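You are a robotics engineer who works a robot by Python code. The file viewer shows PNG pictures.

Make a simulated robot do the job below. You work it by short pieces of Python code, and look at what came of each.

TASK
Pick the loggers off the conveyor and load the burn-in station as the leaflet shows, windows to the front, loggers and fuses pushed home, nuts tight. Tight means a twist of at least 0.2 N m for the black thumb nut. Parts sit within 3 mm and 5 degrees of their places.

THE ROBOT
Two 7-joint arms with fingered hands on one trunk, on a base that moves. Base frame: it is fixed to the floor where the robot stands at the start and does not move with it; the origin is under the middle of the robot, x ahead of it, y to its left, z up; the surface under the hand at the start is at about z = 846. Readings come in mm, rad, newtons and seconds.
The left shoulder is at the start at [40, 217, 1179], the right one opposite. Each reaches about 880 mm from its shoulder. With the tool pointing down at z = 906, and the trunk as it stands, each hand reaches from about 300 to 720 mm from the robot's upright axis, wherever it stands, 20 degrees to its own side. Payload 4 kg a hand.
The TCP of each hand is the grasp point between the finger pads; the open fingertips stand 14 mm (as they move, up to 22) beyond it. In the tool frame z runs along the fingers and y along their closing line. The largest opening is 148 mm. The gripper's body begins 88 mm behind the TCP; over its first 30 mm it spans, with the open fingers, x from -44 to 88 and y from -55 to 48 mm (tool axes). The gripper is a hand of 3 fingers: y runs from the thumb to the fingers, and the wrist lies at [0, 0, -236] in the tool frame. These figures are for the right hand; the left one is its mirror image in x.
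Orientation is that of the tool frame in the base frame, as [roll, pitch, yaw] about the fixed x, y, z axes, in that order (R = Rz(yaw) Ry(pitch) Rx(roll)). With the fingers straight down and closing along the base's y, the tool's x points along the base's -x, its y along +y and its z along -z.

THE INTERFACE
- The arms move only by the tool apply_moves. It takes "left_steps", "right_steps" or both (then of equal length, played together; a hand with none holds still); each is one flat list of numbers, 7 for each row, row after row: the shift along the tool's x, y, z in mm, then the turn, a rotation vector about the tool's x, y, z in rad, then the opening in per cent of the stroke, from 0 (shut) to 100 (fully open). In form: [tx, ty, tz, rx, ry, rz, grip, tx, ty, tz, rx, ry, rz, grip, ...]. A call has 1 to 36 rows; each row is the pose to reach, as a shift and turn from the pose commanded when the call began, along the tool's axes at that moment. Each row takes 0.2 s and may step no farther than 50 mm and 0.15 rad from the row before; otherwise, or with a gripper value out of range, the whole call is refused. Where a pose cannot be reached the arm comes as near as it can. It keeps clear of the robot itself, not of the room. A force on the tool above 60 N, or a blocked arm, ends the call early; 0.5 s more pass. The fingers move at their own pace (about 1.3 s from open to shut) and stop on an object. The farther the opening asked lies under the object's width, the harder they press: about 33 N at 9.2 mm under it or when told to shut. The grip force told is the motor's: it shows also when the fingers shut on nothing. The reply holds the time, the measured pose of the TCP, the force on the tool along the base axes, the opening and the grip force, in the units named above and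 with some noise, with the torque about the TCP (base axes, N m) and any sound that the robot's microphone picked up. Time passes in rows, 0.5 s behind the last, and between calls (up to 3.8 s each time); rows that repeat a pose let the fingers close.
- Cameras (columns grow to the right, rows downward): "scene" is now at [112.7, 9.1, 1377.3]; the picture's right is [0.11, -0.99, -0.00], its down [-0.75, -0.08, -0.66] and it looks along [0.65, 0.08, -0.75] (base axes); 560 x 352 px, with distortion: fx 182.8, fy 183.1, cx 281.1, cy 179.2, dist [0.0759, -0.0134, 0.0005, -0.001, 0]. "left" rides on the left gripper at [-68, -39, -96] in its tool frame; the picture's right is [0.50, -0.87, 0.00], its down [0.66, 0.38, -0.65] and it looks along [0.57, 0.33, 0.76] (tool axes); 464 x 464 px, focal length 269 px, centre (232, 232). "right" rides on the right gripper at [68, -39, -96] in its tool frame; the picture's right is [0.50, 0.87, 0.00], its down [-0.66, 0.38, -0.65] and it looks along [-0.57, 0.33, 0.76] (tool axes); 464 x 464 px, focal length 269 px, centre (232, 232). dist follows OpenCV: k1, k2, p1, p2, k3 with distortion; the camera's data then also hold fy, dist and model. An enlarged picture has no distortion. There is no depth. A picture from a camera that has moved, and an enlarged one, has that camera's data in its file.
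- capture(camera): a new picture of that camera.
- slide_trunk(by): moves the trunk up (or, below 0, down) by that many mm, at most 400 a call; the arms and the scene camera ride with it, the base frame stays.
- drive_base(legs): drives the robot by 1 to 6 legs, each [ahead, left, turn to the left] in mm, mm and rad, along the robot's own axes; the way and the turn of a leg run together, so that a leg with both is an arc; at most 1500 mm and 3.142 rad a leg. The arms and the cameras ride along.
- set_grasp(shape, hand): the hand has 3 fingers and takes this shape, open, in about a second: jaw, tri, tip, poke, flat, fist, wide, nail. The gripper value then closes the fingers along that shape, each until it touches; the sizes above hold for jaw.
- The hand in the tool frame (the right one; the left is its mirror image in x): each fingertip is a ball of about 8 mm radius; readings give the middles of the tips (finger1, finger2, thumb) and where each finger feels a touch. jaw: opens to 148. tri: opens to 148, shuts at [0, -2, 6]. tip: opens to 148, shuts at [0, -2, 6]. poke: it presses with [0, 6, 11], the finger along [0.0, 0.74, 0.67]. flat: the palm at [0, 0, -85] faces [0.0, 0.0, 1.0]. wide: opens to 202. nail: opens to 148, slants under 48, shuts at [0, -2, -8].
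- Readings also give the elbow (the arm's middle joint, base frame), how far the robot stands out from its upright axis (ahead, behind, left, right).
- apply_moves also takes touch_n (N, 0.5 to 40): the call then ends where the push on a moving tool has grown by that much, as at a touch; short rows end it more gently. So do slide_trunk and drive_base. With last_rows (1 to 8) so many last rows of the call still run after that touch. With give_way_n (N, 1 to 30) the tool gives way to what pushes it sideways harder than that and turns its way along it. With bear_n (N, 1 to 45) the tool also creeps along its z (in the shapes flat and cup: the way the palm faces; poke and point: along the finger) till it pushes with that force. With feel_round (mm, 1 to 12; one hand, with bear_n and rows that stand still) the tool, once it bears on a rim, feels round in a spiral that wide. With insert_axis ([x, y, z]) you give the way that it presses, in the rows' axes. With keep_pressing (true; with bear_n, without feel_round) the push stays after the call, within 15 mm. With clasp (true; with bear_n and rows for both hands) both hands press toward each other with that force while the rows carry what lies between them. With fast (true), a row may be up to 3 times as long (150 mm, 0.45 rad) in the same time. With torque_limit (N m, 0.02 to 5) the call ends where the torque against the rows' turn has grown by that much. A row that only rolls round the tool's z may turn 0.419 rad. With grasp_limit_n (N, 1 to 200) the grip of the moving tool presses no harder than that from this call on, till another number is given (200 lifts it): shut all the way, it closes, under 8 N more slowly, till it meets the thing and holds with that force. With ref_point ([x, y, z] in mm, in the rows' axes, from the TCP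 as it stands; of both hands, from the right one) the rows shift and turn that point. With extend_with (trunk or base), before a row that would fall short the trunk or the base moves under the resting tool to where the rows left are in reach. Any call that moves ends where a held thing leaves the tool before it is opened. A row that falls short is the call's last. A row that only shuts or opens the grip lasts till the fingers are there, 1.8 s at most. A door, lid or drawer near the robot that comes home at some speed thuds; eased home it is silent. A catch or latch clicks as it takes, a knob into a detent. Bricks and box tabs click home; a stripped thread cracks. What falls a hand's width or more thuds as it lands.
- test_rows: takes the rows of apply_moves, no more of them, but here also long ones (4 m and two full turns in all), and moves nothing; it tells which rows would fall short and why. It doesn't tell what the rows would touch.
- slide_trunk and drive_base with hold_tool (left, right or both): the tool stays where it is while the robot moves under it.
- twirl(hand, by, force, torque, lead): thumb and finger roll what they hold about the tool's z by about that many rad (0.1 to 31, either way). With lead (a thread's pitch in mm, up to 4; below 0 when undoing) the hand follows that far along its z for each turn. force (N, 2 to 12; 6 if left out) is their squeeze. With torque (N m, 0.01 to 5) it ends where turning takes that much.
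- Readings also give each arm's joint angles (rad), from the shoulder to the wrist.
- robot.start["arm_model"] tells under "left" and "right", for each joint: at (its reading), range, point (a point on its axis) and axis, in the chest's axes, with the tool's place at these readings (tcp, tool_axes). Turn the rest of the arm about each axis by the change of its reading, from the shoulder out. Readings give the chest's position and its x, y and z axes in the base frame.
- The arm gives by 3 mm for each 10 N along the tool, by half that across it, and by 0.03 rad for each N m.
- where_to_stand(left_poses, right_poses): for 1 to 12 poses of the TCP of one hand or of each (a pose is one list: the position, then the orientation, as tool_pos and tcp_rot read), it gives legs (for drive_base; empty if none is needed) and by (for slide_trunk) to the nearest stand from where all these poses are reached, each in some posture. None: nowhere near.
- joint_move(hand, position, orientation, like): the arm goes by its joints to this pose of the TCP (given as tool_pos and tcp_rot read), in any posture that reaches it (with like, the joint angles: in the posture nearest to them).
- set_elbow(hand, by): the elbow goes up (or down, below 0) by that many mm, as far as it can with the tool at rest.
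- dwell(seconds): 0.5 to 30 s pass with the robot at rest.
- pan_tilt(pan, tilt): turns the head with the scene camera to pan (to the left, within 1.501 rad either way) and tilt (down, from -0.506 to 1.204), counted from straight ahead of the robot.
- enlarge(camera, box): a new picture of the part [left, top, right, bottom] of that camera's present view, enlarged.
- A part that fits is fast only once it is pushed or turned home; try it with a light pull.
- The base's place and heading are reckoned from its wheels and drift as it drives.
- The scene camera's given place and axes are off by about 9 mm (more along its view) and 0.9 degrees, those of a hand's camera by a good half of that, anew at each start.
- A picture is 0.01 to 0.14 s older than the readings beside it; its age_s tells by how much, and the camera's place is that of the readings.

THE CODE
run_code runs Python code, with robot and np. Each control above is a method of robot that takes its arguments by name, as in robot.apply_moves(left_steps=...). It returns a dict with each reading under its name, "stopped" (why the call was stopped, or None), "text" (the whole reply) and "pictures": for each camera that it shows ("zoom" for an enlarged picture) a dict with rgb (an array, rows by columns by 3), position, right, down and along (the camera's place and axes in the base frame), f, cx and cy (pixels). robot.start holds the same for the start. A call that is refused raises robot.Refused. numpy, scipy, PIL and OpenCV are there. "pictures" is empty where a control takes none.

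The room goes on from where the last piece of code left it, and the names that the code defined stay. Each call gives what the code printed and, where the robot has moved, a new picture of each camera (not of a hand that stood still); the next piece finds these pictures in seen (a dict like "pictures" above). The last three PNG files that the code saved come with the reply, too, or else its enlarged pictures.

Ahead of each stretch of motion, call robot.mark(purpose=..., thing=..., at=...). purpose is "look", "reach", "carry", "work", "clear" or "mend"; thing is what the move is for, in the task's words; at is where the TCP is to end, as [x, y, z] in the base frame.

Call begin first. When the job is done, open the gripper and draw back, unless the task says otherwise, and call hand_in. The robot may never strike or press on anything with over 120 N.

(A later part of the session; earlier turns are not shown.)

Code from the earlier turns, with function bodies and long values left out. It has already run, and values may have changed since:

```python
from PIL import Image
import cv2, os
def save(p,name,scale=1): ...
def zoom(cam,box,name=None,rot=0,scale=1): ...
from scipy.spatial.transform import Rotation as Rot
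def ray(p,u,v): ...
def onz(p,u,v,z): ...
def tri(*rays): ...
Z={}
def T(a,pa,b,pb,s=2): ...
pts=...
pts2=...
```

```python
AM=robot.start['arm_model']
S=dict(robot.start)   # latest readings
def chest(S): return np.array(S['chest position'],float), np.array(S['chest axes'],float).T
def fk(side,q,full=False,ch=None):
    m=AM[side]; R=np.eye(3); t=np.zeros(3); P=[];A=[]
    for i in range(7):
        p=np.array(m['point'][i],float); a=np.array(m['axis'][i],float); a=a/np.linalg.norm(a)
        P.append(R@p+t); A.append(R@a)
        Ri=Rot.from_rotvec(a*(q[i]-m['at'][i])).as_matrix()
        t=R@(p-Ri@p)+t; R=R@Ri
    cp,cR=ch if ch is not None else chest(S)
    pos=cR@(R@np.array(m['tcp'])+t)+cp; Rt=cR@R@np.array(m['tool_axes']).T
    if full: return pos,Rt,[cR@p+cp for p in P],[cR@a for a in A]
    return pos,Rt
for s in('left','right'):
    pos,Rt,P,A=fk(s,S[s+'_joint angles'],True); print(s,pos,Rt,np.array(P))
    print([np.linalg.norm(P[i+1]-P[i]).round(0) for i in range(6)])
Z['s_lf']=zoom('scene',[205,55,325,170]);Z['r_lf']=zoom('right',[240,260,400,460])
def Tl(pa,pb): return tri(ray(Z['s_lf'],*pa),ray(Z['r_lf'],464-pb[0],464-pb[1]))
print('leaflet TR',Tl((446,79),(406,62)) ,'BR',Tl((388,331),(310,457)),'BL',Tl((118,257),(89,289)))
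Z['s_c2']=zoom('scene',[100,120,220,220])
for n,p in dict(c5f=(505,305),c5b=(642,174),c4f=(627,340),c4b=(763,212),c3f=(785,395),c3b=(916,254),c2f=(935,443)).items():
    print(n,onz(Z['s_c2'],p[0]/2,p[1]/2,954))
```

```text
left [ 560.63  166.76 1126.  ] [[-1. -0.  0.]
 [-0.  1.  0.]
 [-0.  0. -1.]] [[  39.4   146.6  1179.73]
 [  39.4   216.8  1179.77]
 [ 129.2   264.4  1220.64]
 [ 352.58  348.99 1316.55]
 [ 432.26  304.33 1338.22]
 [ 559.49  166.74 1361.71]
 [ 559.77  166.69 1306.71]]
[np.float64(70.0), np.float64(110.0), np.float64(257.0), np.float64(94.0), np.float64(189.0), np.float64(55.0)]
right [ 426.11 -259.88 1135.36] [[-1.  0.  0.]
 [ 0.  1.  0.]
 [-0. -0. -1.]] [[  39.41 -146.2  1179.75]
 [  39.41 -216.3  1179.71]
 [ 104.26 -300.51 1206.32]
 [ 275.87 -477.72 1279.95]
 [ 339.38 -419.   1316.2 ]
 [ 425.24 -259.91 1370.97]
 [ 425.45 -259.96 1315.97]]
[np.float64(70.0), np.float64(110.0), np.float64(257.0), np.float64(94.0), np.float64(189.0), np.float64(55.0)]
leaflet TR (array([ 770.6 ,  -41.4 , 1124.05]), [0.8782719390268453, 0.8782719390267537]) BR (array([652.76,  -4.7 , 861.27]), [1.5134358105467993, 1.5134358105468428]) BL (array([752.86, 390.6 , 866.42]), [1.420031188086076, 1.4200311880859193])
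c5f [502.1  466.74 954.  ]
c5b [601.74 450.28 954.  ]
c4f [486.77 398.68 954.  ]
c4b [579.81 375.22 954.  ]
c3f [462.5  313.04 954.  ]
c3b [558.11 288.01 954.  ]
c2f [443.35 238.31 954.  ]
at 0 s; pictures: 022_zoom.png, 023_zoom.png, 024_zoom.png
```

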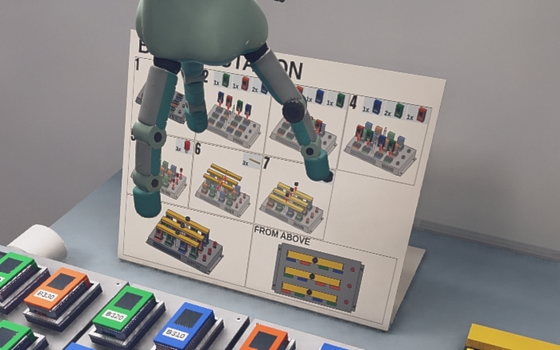

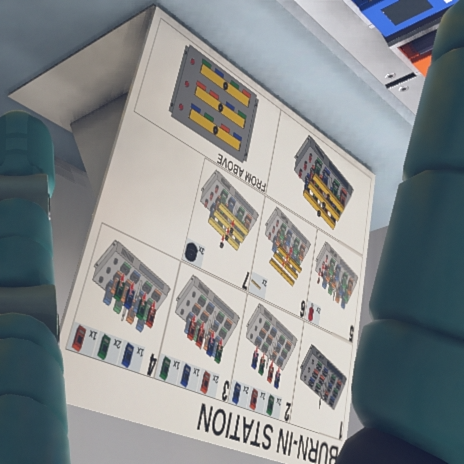

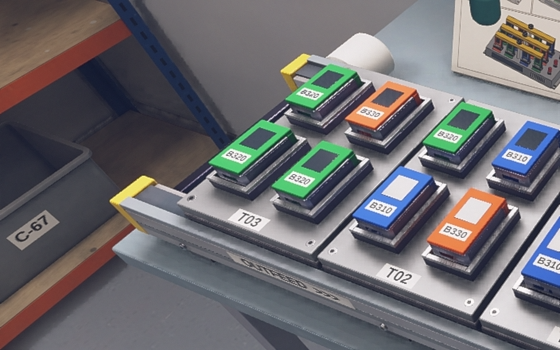

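```python
def proj(p,X):
    X=np.atleast_2d(X)-np.array(p['position'])
    x=X@np.array(p['right']);y=X@np.array(p['down']);z=X@np.array(p['along'])
    x=x/z;y=y/z
    if p.get('dist') is not None:
        k1,k2,p1,p2,k3=p['dist'];r2=x*x+y*y;c=1+k1*r2+k2*r2**2+k3*r2**3
        x,y=x*c+2*p1*x*y+p2*(r2+2*x*x),y*c+p1*(r2+2*y*y)+2*p2*x*y
    return np.c_[p['f']*x+p['cx'],p.get('fy',p['f'])*y+p['cy']]
def pose(side,s=None):
    s=s or S
    return np.array(s[side+'_tool_pos'],float),Rot.from_euler('xyz',s[side+'_tcp_rot']).as_matrix()
def sphere_outline(p,C,r,n=40):
    d=C-np.array(p['position']);D=np.linalg.norm(d);d/=D
    a=np.cross(d,[0.3,0.5,0.8]);a/=np.linalg.norm(a);b=np.cross(d,a)
    t=np.linspace(0,2*np.pi,n);rr=r*np.sqrt(1-(r/D)**2)
    return proj(p,C-d*r*r/D+rr*(np.outer(np.cos(t),a)+np.outer(np.sin(t),b)))
def draw(p,lines,name,scale=2,pts=None):
    im=cv2.resize(p['rgb'],None,fx=scale,fy=scale,interpolation=cv2.INTER_CUBIC)
    for l in lines:
        cv2.polylines(im,[((np.array(l)*scale-0.5)*16).astype(np.int32)],False,(255,0,255),1,cv2.LINE_AA,4)
    if pts is not None:
        for q in pts: cv2.drawMarker(im,tuple(int(round(a*scale-0.5)) for a in q),(255,0,0),cv2.MARKER_CROSS,9,1)
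    Image.fromarray(im).save(name)
for side,nm in(('left','a.png'),('right','b.png')):
    p=robot.start['pictures'][side];t,R=pose(side)
    print(R.T@(p['position']-t),R.T@p['right'],R.T@p['down'],R.T@p['along'])
    draw(p,[sphere_outline(p,t+R@np.array(f),8) for f in S[side+'_fingertips']],nm)
print(repr(S['left_tool_pos']),repr(S['left_tcp_rot']),repr(robot.start['pictures']['left']['right'].tolist()))
```

```text
[-67.78 -38.2  -95.02] [ 0.5  -0.87 -0.  ] [ 0.66  0.38 -0.65] [0.57 0.33 0.76]
[ 68.34 -38.16 -94.28] [ 0.5   0.86 -0.  ] [-0.65  0.38 -0.65] [-0.56  0.33  0.76]
[566.3, 164.8, 1123.5] [-3.142, 0.0, -3.141] [-0.4985, -0.8669, 0.0002]
at 0 s; pictures: a.png, b.png
```

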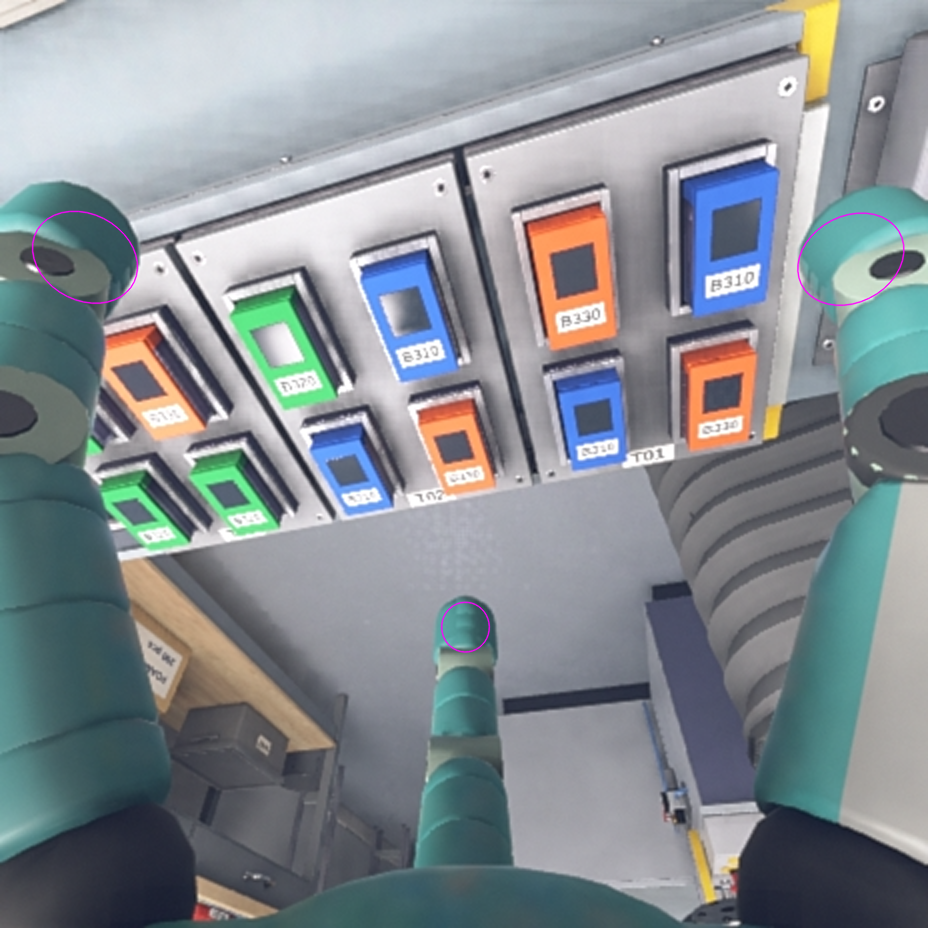

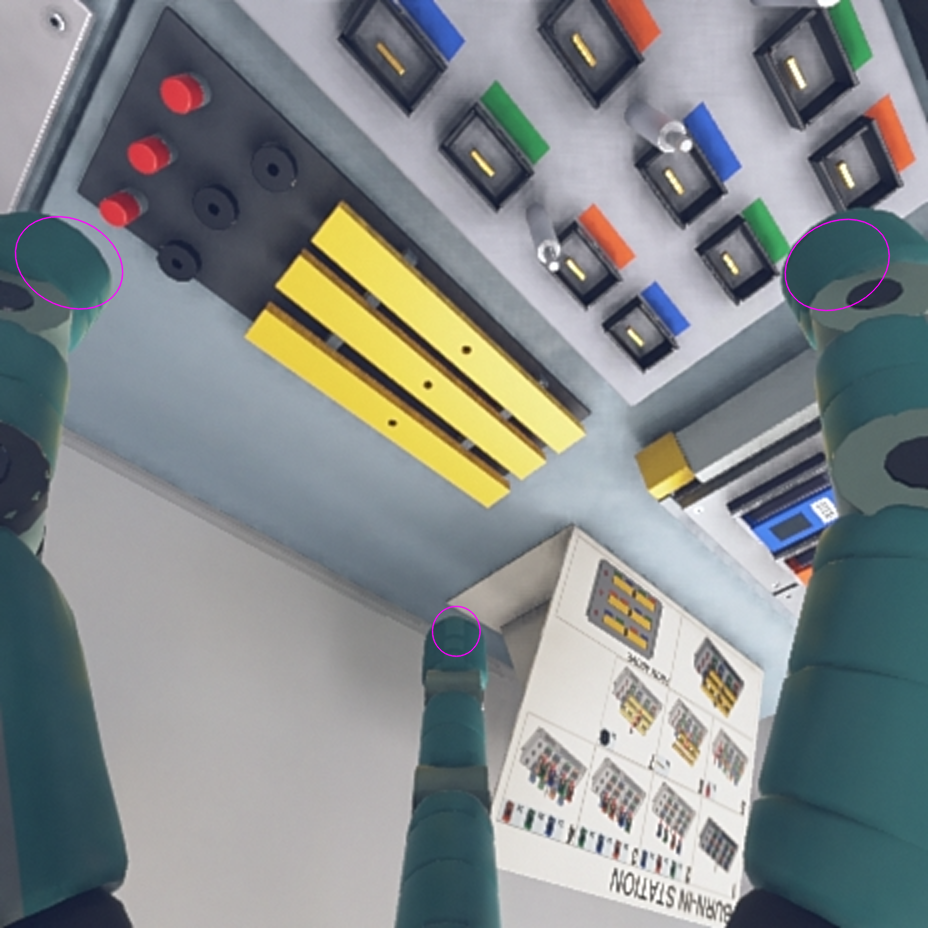

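```python
for i in range(5):
    r=robot.capture(camera='left')
    p=r['pictures']['left']
    print(list(r.keys()) if i==0 else '', r.get('left_tool_pos'), r.get('left_tcp_rot'), r.get('right_tool_pos'), p['position'].tolist(), p['along'].tolist(), r.get('time_s'))
print(r['text'])
print([m for m in dir(robot) if not m.startswith('_')])
```

```text
['stopped', 'text', 'taken', 'pictures'] None None None [634.1, 126.6, 1218.5] [-0.567, 0.3259, -0.7565] None
 None None None [634.1, 126.6, 1218.5] [-0.567, 0.3259, -0.7565] None
 None None None [634.1, 126.6, 1218.5] [-0.567, 0.3259, -0.7565] None
 None None None [634.1, 126.6, 1218.5] [-0.567, 0.3259, -0.7565] None
 None None None [634.1, 126.6, 1218.5] [-0.567, 0.3259, -0.7565] None
taken
['Refused', 'start']
at 0 s; pictures: none, as the robot has not moved
```

```python
from scipy.spatial.transform import Slerp
TH=np.radians(-15.0)
U=np.array([np.cos(TH),np.sin(TH),0]);V=np.array([-np.sin(TH),np.cos(TH),0]);ZZ=np.array([0,0,1.])
R0=np.diag([-1.,1,-1])
def Rz(d): return Rot.from_euler('z',d,degrees=True).as_matrix()
def Rdown(g): return Rz(g)@R0
def Rax(a,d): return Rot.from_rotvec(np.array(a)/np.linalg.norm(a)*np.radians(d)).as_matrix()
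def dirz(d): return np.array([np.cos(np.radians(d)),np.sin(np.radians(d)),0])
def g_of_r(r): return float(np.clip((r-8)*2/148*100,0,100))
def rel(base,tgt,g):
    (p0,Ra),(p,Rb)=base,tgt
    return list(Ra.T@(p-p0))+list(Rot.from_matrix(Ra.T@Rb).as_rotvec())+[g]
def flat(rows): return [float(x) for r in rows for x in r]
# logger frame: columns W(left when upright),L,N
def logger_frame(alpha,tilt):
    # lying with its top toward azimuth alpha, then top raised by tilt
    Ld=dirz(alpha);Wd=dirz(alpha+90)
    Rt=Rax(-Wd,tilt)
    return np.c_[Wd,Rt@Ld,Rt@ZZ]
F_lie=logger_frame(-15,0);F_up=logger_frame(-15,90)
print(F_lie,F_up,np.linalg.det(F_lie))
RL_in=F_lie.T@Rdown(15)
RR_in={'L':F_up.T@Rdown(45),'R':F_up.T@Rdown(105)}
def handover(C,alpha,tilt,var):
    F=logger_frame(alpha,tilt)
    pl=C+F@np.array([0,-18,5+6]); pr=C+F@np.array([3.5 if var=='L' else -3.5,22+6,0])
    return (pl,F@RL_in),(pr,F@RR_in[var])
bl=pose('left');br=pose('right')
pick=(np.array([397,82,956.])-11*U,Rdown(15))
up=lambda P,h:(P[0]+h*ZZ,P[1])
for alpha,tilt,C in((-60,70,[430,-40,1060]),(-70,55,[430,-40,1060]),(-50,80,[450,-40,1060])):
    hl,hr=handover(np.array(C,float),alpha,tilt,'L')
    sock=(np.array([452,-115,960.]),Rdown(45))
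    back=(hr[0]-hr[1][:,2]*50,hr[1])
    Lr=[up(pick,60),pick,up(pick,50),hl,hl,hl,(hl[0]-hl[1][:,2]*50,hl[1]),up(pick,60),up(pick,60)]
    Rr=[br,br,br,back,hr,hr,hr,up(sock,80),sock]
    r=robot.test_rows(left_steps=flat([rel(bl,t,35) for t in Lr]),right_steps=flat([rel(br,t,25) for t in Rr]))
    print(alpha,tilt,r['text'])
print(r.keys())
```

```text
[[ 0.26  0.97  0.  ]
 [ 0.97 -0.26  0.  ]
 [ 0.    0.    1.  ]] [[ 0.26  0.   -0.97]
 [ 0.97 -0.    0.26]
 [ 0.    1.    0.  ]] -0.9999999999999999
-60 70 left hand would fall short: row 4, 7, 8 (row 4: joint 4 at its end (1 is at the shoulder); short by 32.0 mm and 0.384 rad; another posture of the arm reaches the last pose; with extend_with the robot looks for a place from which the rows are in reach)
left fingertips at the last pose, as now bent (base frame): [[443.0, 144.0, 1010.0], [306.0, 108.0, 1010.0], [406.0, 7.0, 1010.0]]
right fingertips at the last pose, as now bent (base frame): [[371.0, -136.0, 953.0], [472.0, -35.0, 953.0], [509.0, -172.0, 953.0]]
-70 55 every row is in reach
left fingertips at the last pose, as now bent (base frame): [[443.0, 144.0, 1010.0], [306.0, 108.0, 1010.0], [406.0, 7.0, 1010.0]]
right fingertips at the last pose, as now bent (base frame): [[371.0, -136.0, 953.0], [472.0, -35.0, 953.0], [509.0, -172.0, 953.0]]
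-50 80 left hand would fall short: row 4, 5, 6, 7, 8 (row 4: joint 4 at its end (1 is at the shoulder); short by 58.0 mm and 0.681 rad; another posture of the arm reaches the last pose; with extend_with the robot looks for a place from which the rows are in reach)
left fingertips at the last pose, as now bent (base frame): [[443.0, 144.0, 1010.0], [306.0, 108.0, 1010.0], [406.0, 7.0, 1010.0]]
right fingertips at the last pose, as now bent (base frame): [[371.0, -136.0, 953.0], [472.0, -35.0, 953.0], [509.0, -172.0, 953.0]]
dict_keys(['stopped', 'text', 'left hand would fall short', 'left fingertips at the last pose, as now bent (base frame)', 'right fingertips at the last pose, as now bent (base frame)', 'pictures'])
at 0 s; pictures: scene
```

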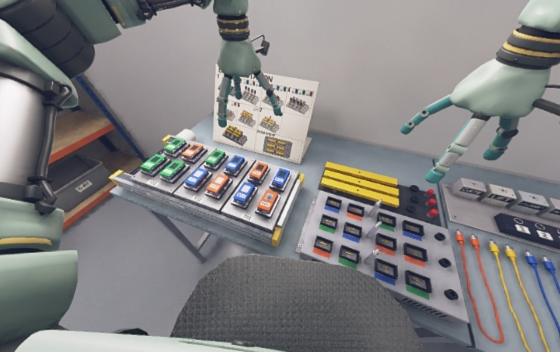

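```python
def ik(side,q0,tgt,it=30,qp=None):
    q=np.array(q0,float);lo,hi=np.array(AM[side]['range']).T
    for _ in range(it):
        pos,Rt,P,A=fk(side,q,True)
        e=np.r_[(tgt[0]-pos)/300,Rot.from_matrix(tgt[1]@Rt.T).as_rotvec()]
        if np.linalg.norm(e)<2e-4:break
        J=np.array([np.r_[np.cross(A[i],pos-P[i])/300,A[i]] for i in range(7)]).T
        dq=J.T@np.linalg.solve(J@J.T+1e-4*np.eye(6),e)
        q=np.clip(q+dq*min(1,0.3/np.abs(dq).max()),lo,hi)
    return q,np.linalg.norm(e)
def lerp(a,b,s):
    return a[0]+(b[0]-a[0])*s, a[1]@Rot.from_rotvec(Rot.from_matrix(a[1].T@b[1]).as_rotvec()*s).as_matrix()
def follow(side,q,a,b,n=10):
    tr=0;mb=9;me=0
    for s in np.linspace(0,1,n+1)[1:]:
        q2,e=ik(side,q,lerp(a,b,s));tr=tr+np.abs(q2-q);q=q2;me=max(me,e)
        pos,Rt,P,A=fk(side,q,True);f=P[5]-P[3];mb=min(mb,np.arccos(f@Rt[:,2]/np.linalg.norm(f)))
    return q,tr,np.degrees(mb),me,P[3]
ql,_,b,e,el=follow('left',S['left_joint angles'],bl,up(pick,40));print(ql,b,e,el)
qr,_,b,e,el=follow('right',S['right_joint angles'],br,up(sock,60));print(qr,b,e,el)
for C in ([430,-40,1060],[470,-40,1080],[430,0,1090]):
  for alpha in(-60,-75,-90):
    for tilt in(40,50,60):
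        hl,hr=handover(np.array(C,float),alpha,tilt,'L')
        a=follow('left',ql,up(pick,40),hl);c=follow('right',qr,up(sock,60),hr)
        print(C,alpha,tilt,'L',a[0],a[1].sum().round(1),round(a[2]),round(a[3],3),'R',c[0],c[1].sum().round(1),round(c[2]),round(c[3],3))
```

```text
[ 1.69  0.49 -1.54  2.12 -2.06  1.94 -0.31] 92.19793279305921 9.2825422519844e-06 [ 372.55  363.72 1221.01]
[ 1.7   0.54 -1.5   1.89 -2.11  2.05  1.45] 96.40383007517934 4.270608155740956e-06 [ 364.9  -378.63 1224.45]
[430, -40, 1060] -60 40 L [ 1.59  0.55 -1.37  2.3  -2.29  1.41 -0.68] 1.6 67 0.0 R [ 1.33  0.58 -1.    1.59 -1.62  1.93  2.04] 2.5 94 0.0
[430, -40, 1060] -60 50 L [ 1.49  0.63 -1.36  2.39 -2.46  1.27 -0.58] 2.1 59 0.0 R [ 1.41  0.55 -1.04  1.64 -1.74  1.99  2.1 ] 2.2 96 0.0
[430, -40, 1060] -60 60 L [ 1.36  0.7  -1.37  2.45 -2.66  1.11 -0.47] 2.7 50 0.0 R [ 1.5   0.51 -1.1   1.69 -1.86  2.05  2.16] 1.9 97 0.0
[430, -40, 1060] -75 40 L [ 1.54  0.6  -1.32  2.17 -2.02  1.31 -1.12] 2.2 63 0.0 R [ 1.21  0.65 -0.84  1.81 -1.7   1.76  2.43] 3.2 86 0.0
[430, -40, 1060] -75 50 L [ 1.42  0.68 -1.28  2.23 -2.07  1.11 -1.07] 2.8 53 0.0 R [ 1.32  0.61 -0.91  1.83 -1.82  1.88  2.48] 2.7 91 0.0
[430, -40, 1060] -75 60 L [ 1.3   0.75 -1.27  2.27 -2.11  0.88 -1.03] 3.3 42 0.0 R [ 1.43  0.55 -1.    1.83 -1.94  2.    2.5 ] 2.3 95 0.0
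[430, -40, 1060] -90 40 L [ 1.51  0.58 -1.29  2.   -1.78  1.33 -1.58] 2.9 66 0.0 R [ 1.11  0.7  -0.73  2.03 -1.84  1.64  2.82] 3.9 80 0.0
[430, -40, 1060] -90 50 L [ 1.38  0.65 -1.23  2.04 -1.72  1.16 -1.61] 3.6 58 0.0 R [ 1.25  0.64 -0.82  2.01 -1.96  1.82  2.84] 3.3 87 0.0
[430, -40, 1060] -90 60 L [ 1.25  0.7  -1.18  2.05 -1.63  0.98 -1.69] 4.3 50 0.0 R [ 1.38  0.57 -0.92  1.97 -2.05  1.98  2.84] 2.7 94 0.0
[470, -40, 1080] -60 40 L [ 1.61  0.55 -1.34  2.14 -2.18  1.39 -0.83] 1.7 66 0.0 R [ 1.43  0.51 -1.06  1.37 -1.63  2.02  1.89] 2.3 97 0.0
[470, -40, 1080] -60 50 L [ 1.5   0.62 -1.32  2.24 -2.32  1.23 -0.73] 2.1 58 0.0 R [ 1.51  0.49 -1.11  1.42 -1.74  2.06  1.94] 2.1 97 0.0
[470, -40, 1080] -60 60 L [ 1.39  0.69 -1.31  2.31 -2.48  1.05 -0.61] 2.6 48 0.0 R [ 1.59  0.46 -1.17  1.47 -1.85  2.1   1.99] 1.8 97 0.0
[470, -40, 1080] -75 40 L [ 1.56  0.57 -1.29  2.   -1.93  1.33 -1.27] 2.4 65 0.0 R [ 1.31  0.6  -0.89  1.62 -1.69  1.83  2.31] 2.9 89 0.0
[470, -40, 1080] -75 50 L [ 1.44  0.64 -1.24  2.07 -1.95  1.14 -1.23] 2.9 55 0.0 R [ 1.41  0.56 -0.96  1.63 -1.82  1.93  2.34] 2.5 93 0.0
[470, -40, 1080] -75 60 L [ 1.32  0.71 -1.21  2.12 -1.95  0.92 -1.21] 3.5 45 0.0 R [ 1.52  0.51 -1.05  1.63 -1.93  2.03  2.36] 2.1 97 0.0
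[470, -40, 1080] -90 40 L [ 1.55  0.54 -1.28  1.83 -1.72  1.39 -1.73] 3.2 69 0.0 R [ 1.21  0.66 -0.77  1.85 -1.83  1.69  2.71] 3.5 82 0.0
[470, -40, 1080] -90 50 L [ 1.42  0.6  -1.21  1.87 -1.65  1.23 -1.76] 3.7 62 0.0 R [ 1.34  0.6  -0.86  1.83 -1.94  1.85  2.72] 3.0 89 0.0
[470, -40, 1080] -90 60 L [ 1.29  0.65 -1.14  1.89 -1.56  1.08 -1.83] 4.4 55 0.0 R [ 1.46  0.54 -0.96  1.79 -2.04  2.    2.71] 2.5 95 0.0
[430, 0, 1090] -60 40 L [ 1.63  0.67 -1.29  2.31 -2.14  1.42 -0.79] 1.8 68 0.0 R [ 1.37  0.47 -0.96  1.56 -1.65  1.93  2.13] 2.6 94 0.0
[430, 0, 1090] -60 50 L [ 1.52  0.76 -1.27  2.41 -2.28  1.26 -0.69] 2.3 59 0.0 R [ 1.47  0.44 -1.02  1.59 -1.76  2.01  2.18] 2.3 97 0.0
[430, 0, 1090] -60 60 L [ 1.39  0.83 -1.27  2.47 -2.45  1.07 -0.59] 2.8 49 0.0 R [ 1.56  0.4  -1.08  1.62 -1.87  2.08  2.21] 2.1 97 0.0
[430, 0, 1090] -75 40 L [ 1.58  0.7  -1.25  2.18 -1.9   1.35 -1.23] 2.5 66 0.0 R [ 1.27  0.54 -0.82  1.79 -1.75  1.78  2.53] 3.1 87 0.0
[430, 0, 1090] -75 50 L [ 1.45  0.78 -1.2   2.24 -1.91  1.15 -1.19] 3.0 56 0.0 R [ 1.38  0.49 -0.9   1.79 -1.86  1.91  2.56] 2.7 92 0.0
[430, 0, 1090] -75 60 L [ 1.32  0.85 -1.18  2.28 -1.91  0.92 -1.18] 3.7 45 0.0 R [ 1.5   0.44 -0.99  1.77 -1.96  2.03  2.56] 2.4 97 0.0
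[430, 0, 1090] -90 40 L [ 1.55  0.68 -1.24  2.01 -1.69  1.4  -1.68] 3.2 69 0.0 R [ 1.19  0.58 -0.73  2.01 -1.91  1.7   2.92] 3.8 82 0.0
[430, 0, 1090] -90 50 L [ 1.42  0.75 -1.17  2.04 -1.62  1.23 -1.71] 3.8 62 0.0 R [ 1.33  0.52 -0.82  1.97 -2.    1.87  2.92] 3.2 89 0.0
[430, 0, 1090] -90 60 L [ 1.28  0.8  -1.11  2.06 -1.52  1.07 -1.78] 4.5 55 0.0 R [ 1.46  0.45 -0.92  1.91 -2.08  2.02  2.9 ] 2.8 95 0.0
at 0 s; pictures: none, as the robot has not moved
```

```python
CMD={s:pose(s) for s in('left','right')};GR={'left':100.,'right':100.}
LOG=[]
def dist_ang(a,b): return np.linalg.norm(b[0]-a[0]),np.linalg.norm(Rot.from_matrix(a[1].T@b[1]).as_rotvec())
def dense(wps,blend=40,n=40):
    segs=[];cur=wps[0]
    for i in range(1,len(wps)):
        if i<len(wps)-1:
            b=blend[i-1] if hasattr(blend,'__len__') else blend
            d0=max(dist_ang(wps[i-1],wps[i])[0],1e-6);d1=max(dist_ang(wps[i],wps[i+1])[0],1e-6)
            a=lerp(wps[i],wps[i-1],min(b/d0,0.5 if i>1 else 0.7));c=lerp(wps[i],wps[i+1],min(b/d1,0.5 if i<len(wps)-2 else 0.7))
            segs+=[lerp(cur,a,s) for s in np.linspace(0,1,n,endpoint=False)]
            segs+=[lerp(lerp(a,wps[i],s),lerp(wps[i],c,s),s) for s in np.linspace(0,1,n,endpoint=False)]
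            cur=c
        else: segs+=[lerp(cur,wps[i],s) for s in np.linspace(0,1,n)]
    return segs
def arclen(D,v,w):
    return np.r_[0,np.cumsum([max(d/v,a/w,1e-9) for d,a in(dist_ang(D[i],D[i+1]) for i in range(len(D)-1))])]
def prof(N):
    w=np.ones(N)
    if N>=6: w[0]=.35;w[1]=.75;w[-1]=.25;w[-2]=.65
    elif N>=3: w[0]=.55;w[-1]=.45
    return w
def nrows(L):
    N=1
    while prof(N).sum()<L: N+=1
    return N
def sample(D,s,N):
    w=prof(N);t=np.cumsum(w)/w.sum()*s[-1];out=[]
    for x in t:
        i=min(np.searchsorted(s,x,side='right')-1,len(D)-2);out.append(lerp(D[i],D[i+1],min(1,(x-s[i])/(s[i+1]-s[i]))))
    return out
def plan(side,wps,v=44,w=0.135,blend=40,N=None,start=None):
    D=dense([start or CMD[side]]+list(wps),blend);s=arclen(D,v,w)
    return sample(D,s,max(N or 0,nrows(s[-1])))
def upd(r):
    for k,v in r.items():
        if k not in('pictures','text'): S[k]=v
def brief(r,sides=('left','right')):
    print('t',r.get('time_s'),'stopped:',r['stopped'])
    known=set(robot.start.keys())
    for s in sides:
        p,R=pose(s);print(' ',s,p,'err',p-CMD[s][0],np.degrees(Rot.from_matrix(R@CMD[s][1].T).as_rotvec()),'F',S[s+'_ft_force'],'T',S[s+'_ft_torque'],'op',S[s+'_opening'],'gf',S[s+'_gripper_force'],'tips',S[s+'_fingertips'])
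    for k in r:
        if k not in known and 'fingertips at' not in k: print('  +',k,':',r[k])
def run(left=None,right=None,gl=None,gr=None,test=False,show=True,**kw):
    # left/right: lists of poses (one for each row); gl/gr: number or list of openings
    n=max(len(left or []),len(right or []));a={};G={}
    for s,P,g in(('left',left,gl),('right',right,gr)):
        if P is None and g is None: continue
        P=list(P or [CMD[s]]);P+=[P[-1]]*(n-len(P))
        g=GR[s] if g is None else g
        g=list(g) if hasattr(g,'__len__') else [g];g+=[g[-1]]*(len(P)-len(g))
        a[s+'_steps']=flat([rel(CMD[s],p,x) for p,x in zip(P,g)]);G[s]=(P[-1],g[-1])
    if test:
        r=robot.test_rows(**a);print(r['text'].split('\nleft fingertips')[0].split('\nright fingertips')[0]);return r
    r=robot.apply_moves(**a,**kw);upd(r);LOG.append(r)
    for s in G: CMD[s],GR[s]=G[s]
    if show or r['stopped']: brief(r,list(G))
    if r['stopped'] or any(k in kw for k in('bear_n','give_way_n')):
        for s in G: CMD[s]=pose(s)
    return r
def both(lw,rw,**k):
    N=max(len(plan('left',lw,**k)),len(plan('right',rw,**k)))
    return plan('left',lw,N=N,**k),plan('right',rw,N=N,**k)
HC=np.array([470,-50,1050.]);HA,HT=-60,45
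hl,hr=handover(HC,HA,HT,'L')
backoff=lambda P,d:(P[0]-P[1][:,2]*d,P[1])
hover=up(pick,55)
standby=(hr[0]+np.array([15,-75,45]),hr[1])
Lp,Rp=both([hover],[standby])
print(len(Lp),standby[0]);run(Lp,Rp,g_of_r(36),g_of_r(29),test=True)
robot.mark(purpose='reach',thing='orange logger',at=list(map(float,hover[0])))
r=run(Lp,Rp,g_of_r(36),g_of_r(29));print(r['text'])
```

```text
8 [ 497.93 -140.4  1114.8 ]
every row is in reach
t 3.2 stopped: None
  left [ 385.2   85.7 1011.5] err [-1.17  0.85  0.5 ] [0.18 0.11 0.05] F [-0.2, -0.7, -0.6] T [-0.04, 0.01, 0.01] op 54.6 gf 0.1 tips [[-31.0, 17.9, 5.5], [30.9, 17.9, 6.0], [0.2, -36.1, 5.8]]
  right [ 496.3 -141.3 1114.2] err [-1.63 -0.9  -0.6 ] [-0.06  0.03 -0.06] F [-0.6, -0.5, 0.2] T [0.02, 0.0, -0.01] op 42.5 gf 0.0 tips [[24.3, 15.2, 5.6], [-24.8, 14.1, 5.5], [0.3, -28.2, 6.0]]
  + left joints allow a turn about the tool's z of : [2.793, -3.84]
  + right joints allow a turn about the tool's z of : [1.396, -4.538]
time_s: 3.2
left_tool_pos: [385.2, 85.7, 1011.5]
left_tcp_rot: [3.138, -0.001, -2.879]
left_ft_force: [-0.2, -0.7, -0.6]
left_ft_torque: [-0.04, 0.01, 0.01]
left_opening: 54.6
left_gripper_force: 0.1
left_shape: jaw
left_fingertips: [[-31.0, 17.9, 5.5], [30.9, 17.9, 6.0], [0.2, -36.1, 5.8]]
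left_joint angles: [1.74, 0.499, -1.525, 2.135, -2.016, 1.953, -0.305]
left_elbow: [370.8, 364.0, 1237.3]
right_tool_pos: [496.3, -141.3, 1114.2]
right_tcp_rot: [2.429, -0.362, -3.007]
right_ft_force: [-0.6, -0.5, 0.2]
right_ft_torque: [0.02, 0.0, -0.01]
right_opening: 42.5
right_gripper_force: 0.0
right_shape: jaw
right_fingertips: [[24.3, 15.2, 5.6], [-24.8, 14.1, 5.5], [0.3, -28.2, 6.0]]
right_joint angles: [1.564, 0.654, -1.189, 1.316, -1.646, 2.171, 1.674]
right_elbow: [345.4, -417.2, 1188.9]
left joints allow a turn about the tool's z of: [2.793, -3.84]
right joints allow a turn about the tool's z of: [1.396, -4.538]
trunk travel left (down, up): [-350.0, 156.0]
robot x, y, heading: [-0.7, 1.0, 0.001]
stands out: [635.0, 276.0, 425.0, 495.0]
chest position: [5.1, -0.4, 1178.9]
chest axes: [[1.0, 0.0, -0.0048], [0.0, 1.0, 0.0005], [0.0048, -0.0005, 1.0]]
head pan, tilt: [0.113, 0.846]
at 3 s; pictures: scene, right, left
```

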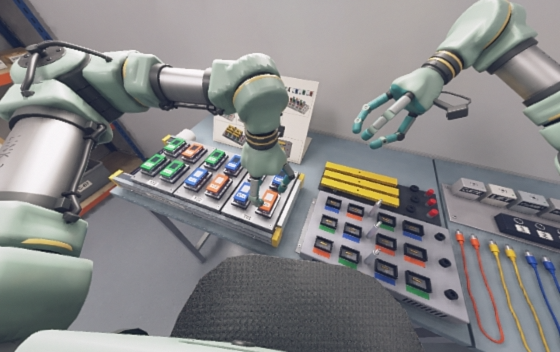

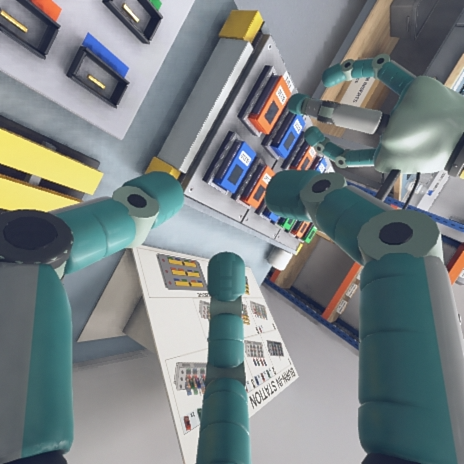

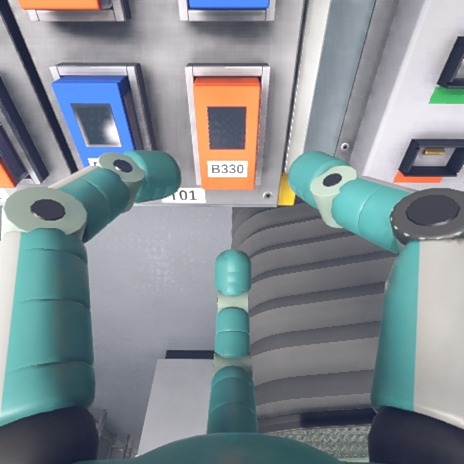

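```python
for side in('left','right'):
    p=seen[side];t,R=pose(side)
    print(R.T@(p['position']-t),np.round(R.T@p['right'],4).tolist(),np.round(R.T@p['along'],4).tolist())
    p=robot.start['pictures'][side];t,R=pose(side,robot.start)
    print(R.T@(p['position']-t),np.round(R.T@p['right'],4).tolist(),np.round(R.T@p['along'],4).tolist())
print(seen['scene']['position'],robot.start['pictures']['scene']['position'])
P1=dict(seen)
Z['l1']=zoom('left',[100,40,370,310],'a.png',0,2)
Z['s1']=zoom('scene',[225,130,325,230],'b.png',0,2)
Z['s1r']=zoom('scene',[340,50,480,150],'c.png',0,2)
```

```text
[-67.38 -37.16 -96.  ] [0.5009, -0.8655, -0.0005] [0.5668, 0.3277, 0.7558]
[-67.78 -38.2  -95.02] [0.499, -0.8666, -0.0006] [0.5668, 0.3259, 0.7566]
[ 67.07 -38.71 -95.69] [0.5012, 0.8654, -0.0014] [-0.5655, 0.3288, 0.7564]
[ 68.34 -38.16 -94.28] [0.5022, 0.8647, -0.0026] [-0.565, 0.3302, 0.7561]
[ 112.9    9.2 1377.3] [ 112.7    9.1 1377.3]
at 3 s; pictures: a.png, b.png, c.png
```

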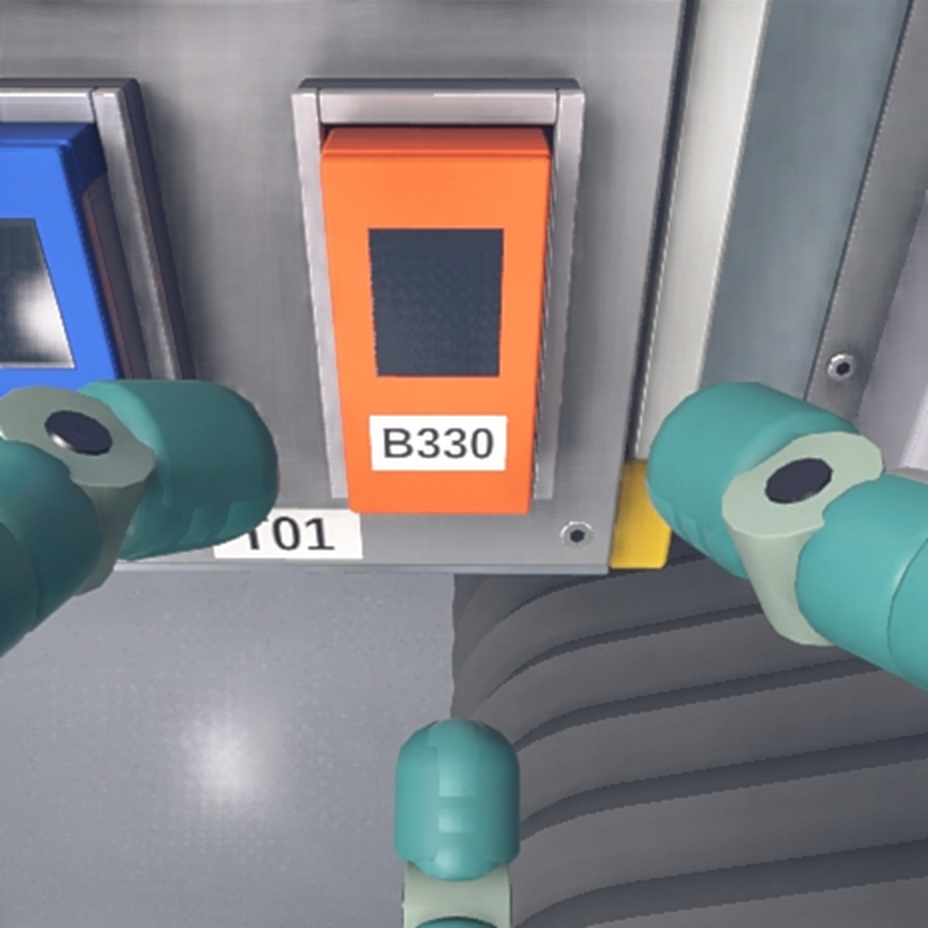

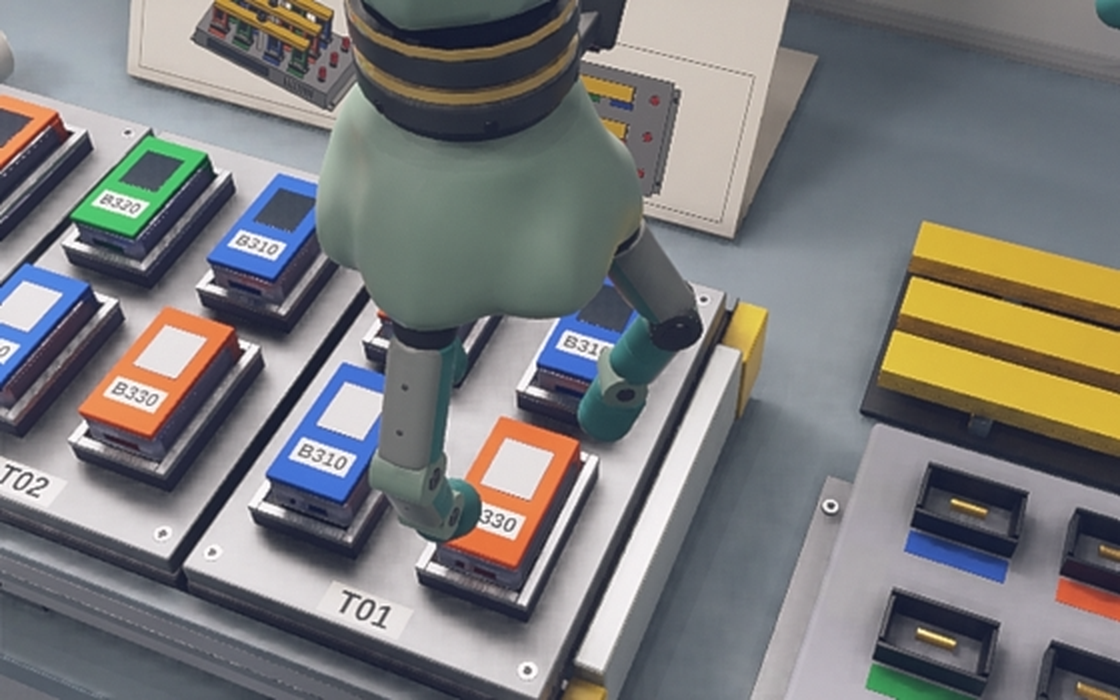

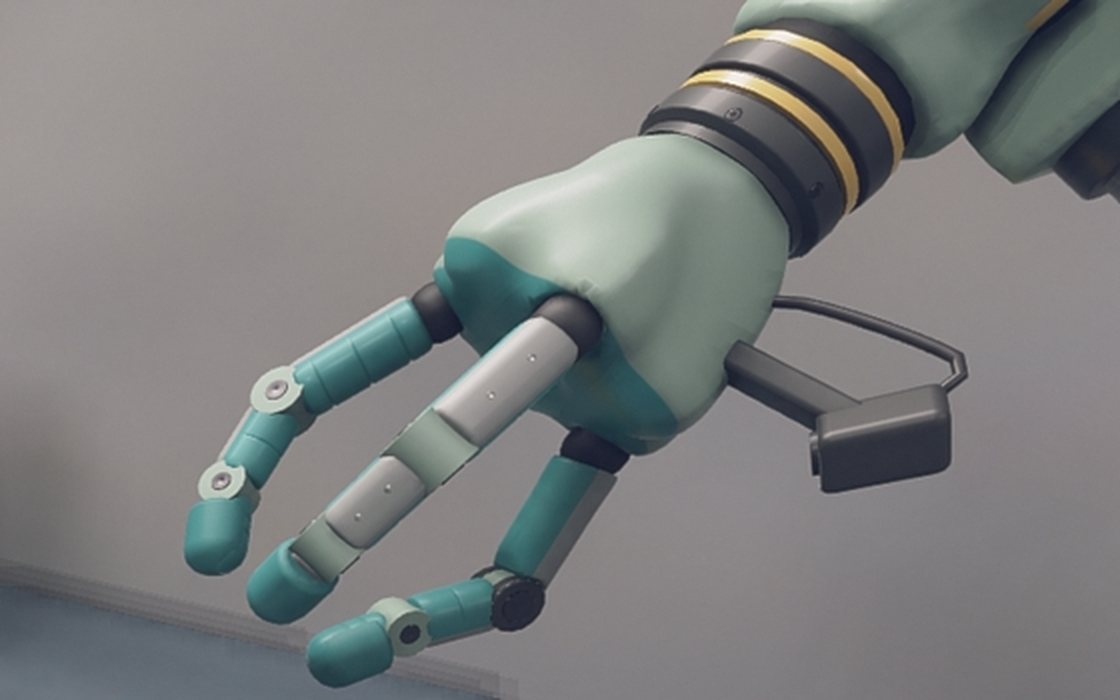

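```python
Z['r1a']=zoom('right',[0,0,232,232],'a.png',0,2)
Z['r1b']=zoom('right',[130,110,330,310],'b.png',0,2)
Z['r1c']=zoom('right',[180,0,340,160],'c.png',0,2)
S1=dict(S)
```

```text
at 3 s; pictures: a.png, b.png, c.png
```

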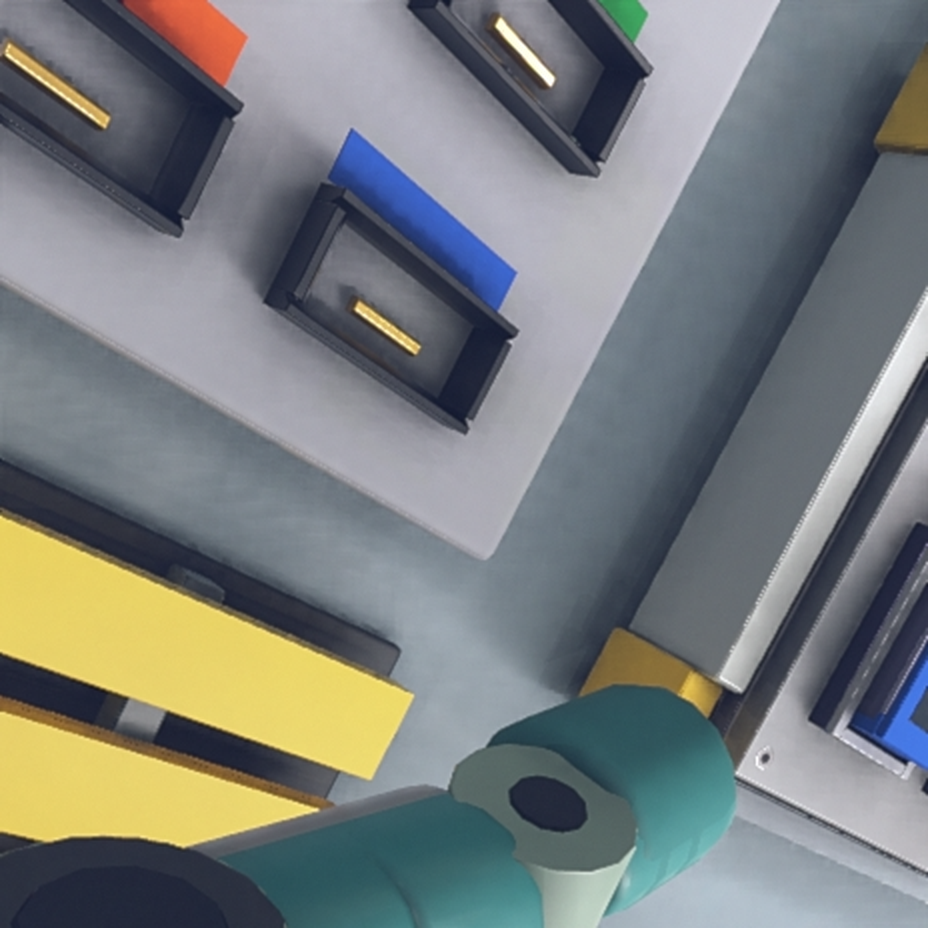

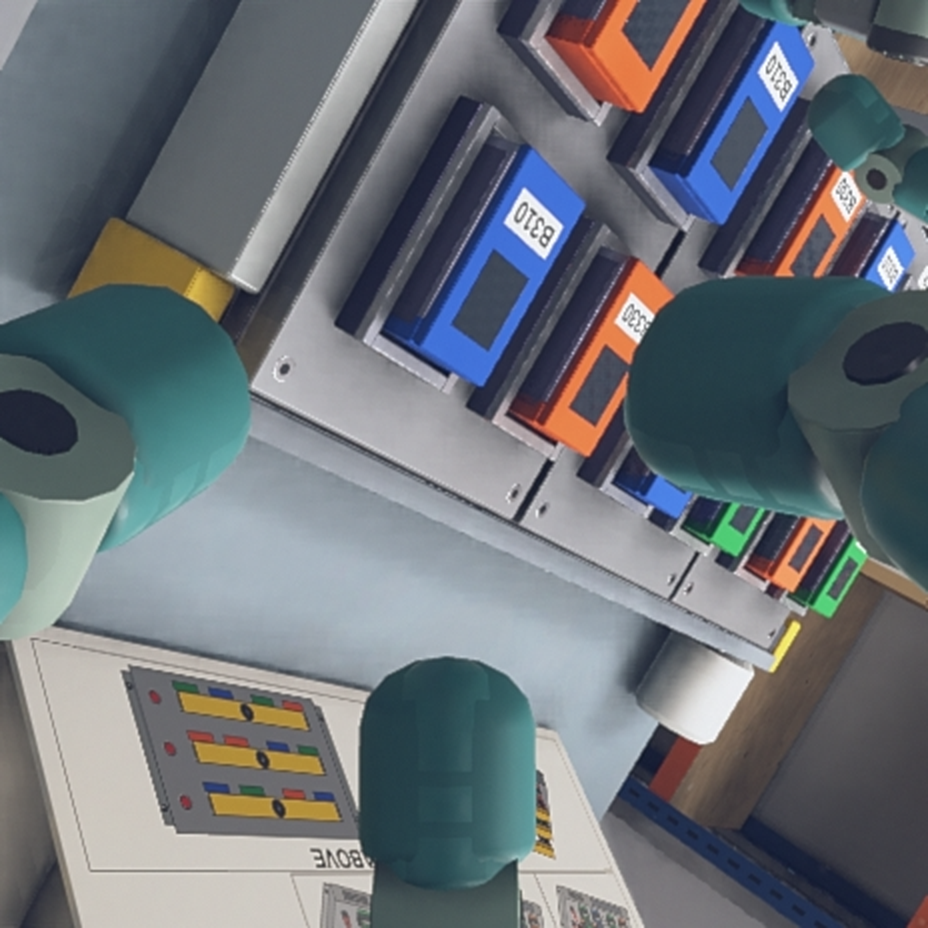

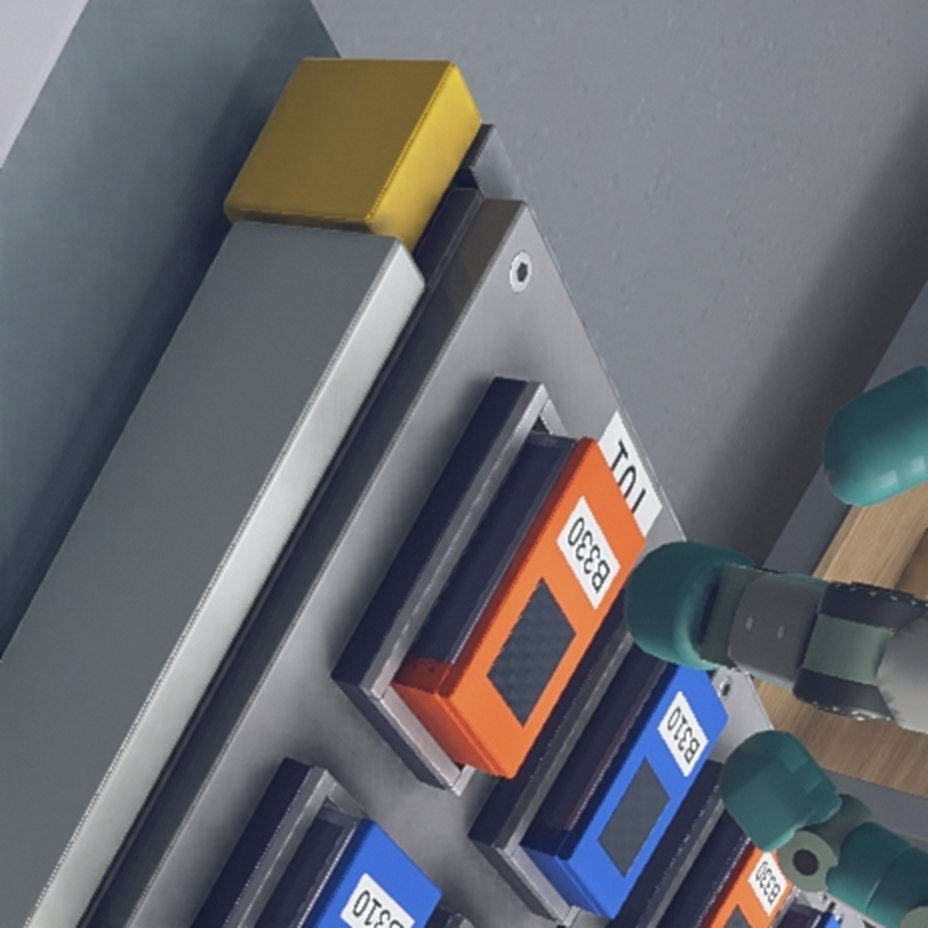

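```python
Z['l1b']=zoom('left',[304,20,464,200],'a.png',0,2)
Z['s1st']=zoom('scene',[295,180,395,270],'b.png',0,2)
Z['s1st2']=zoom('scene',[365,195,470,310],'c.png',0,2)
```

```text
at 3 s; pictures: a.png, b.png, c.png
```

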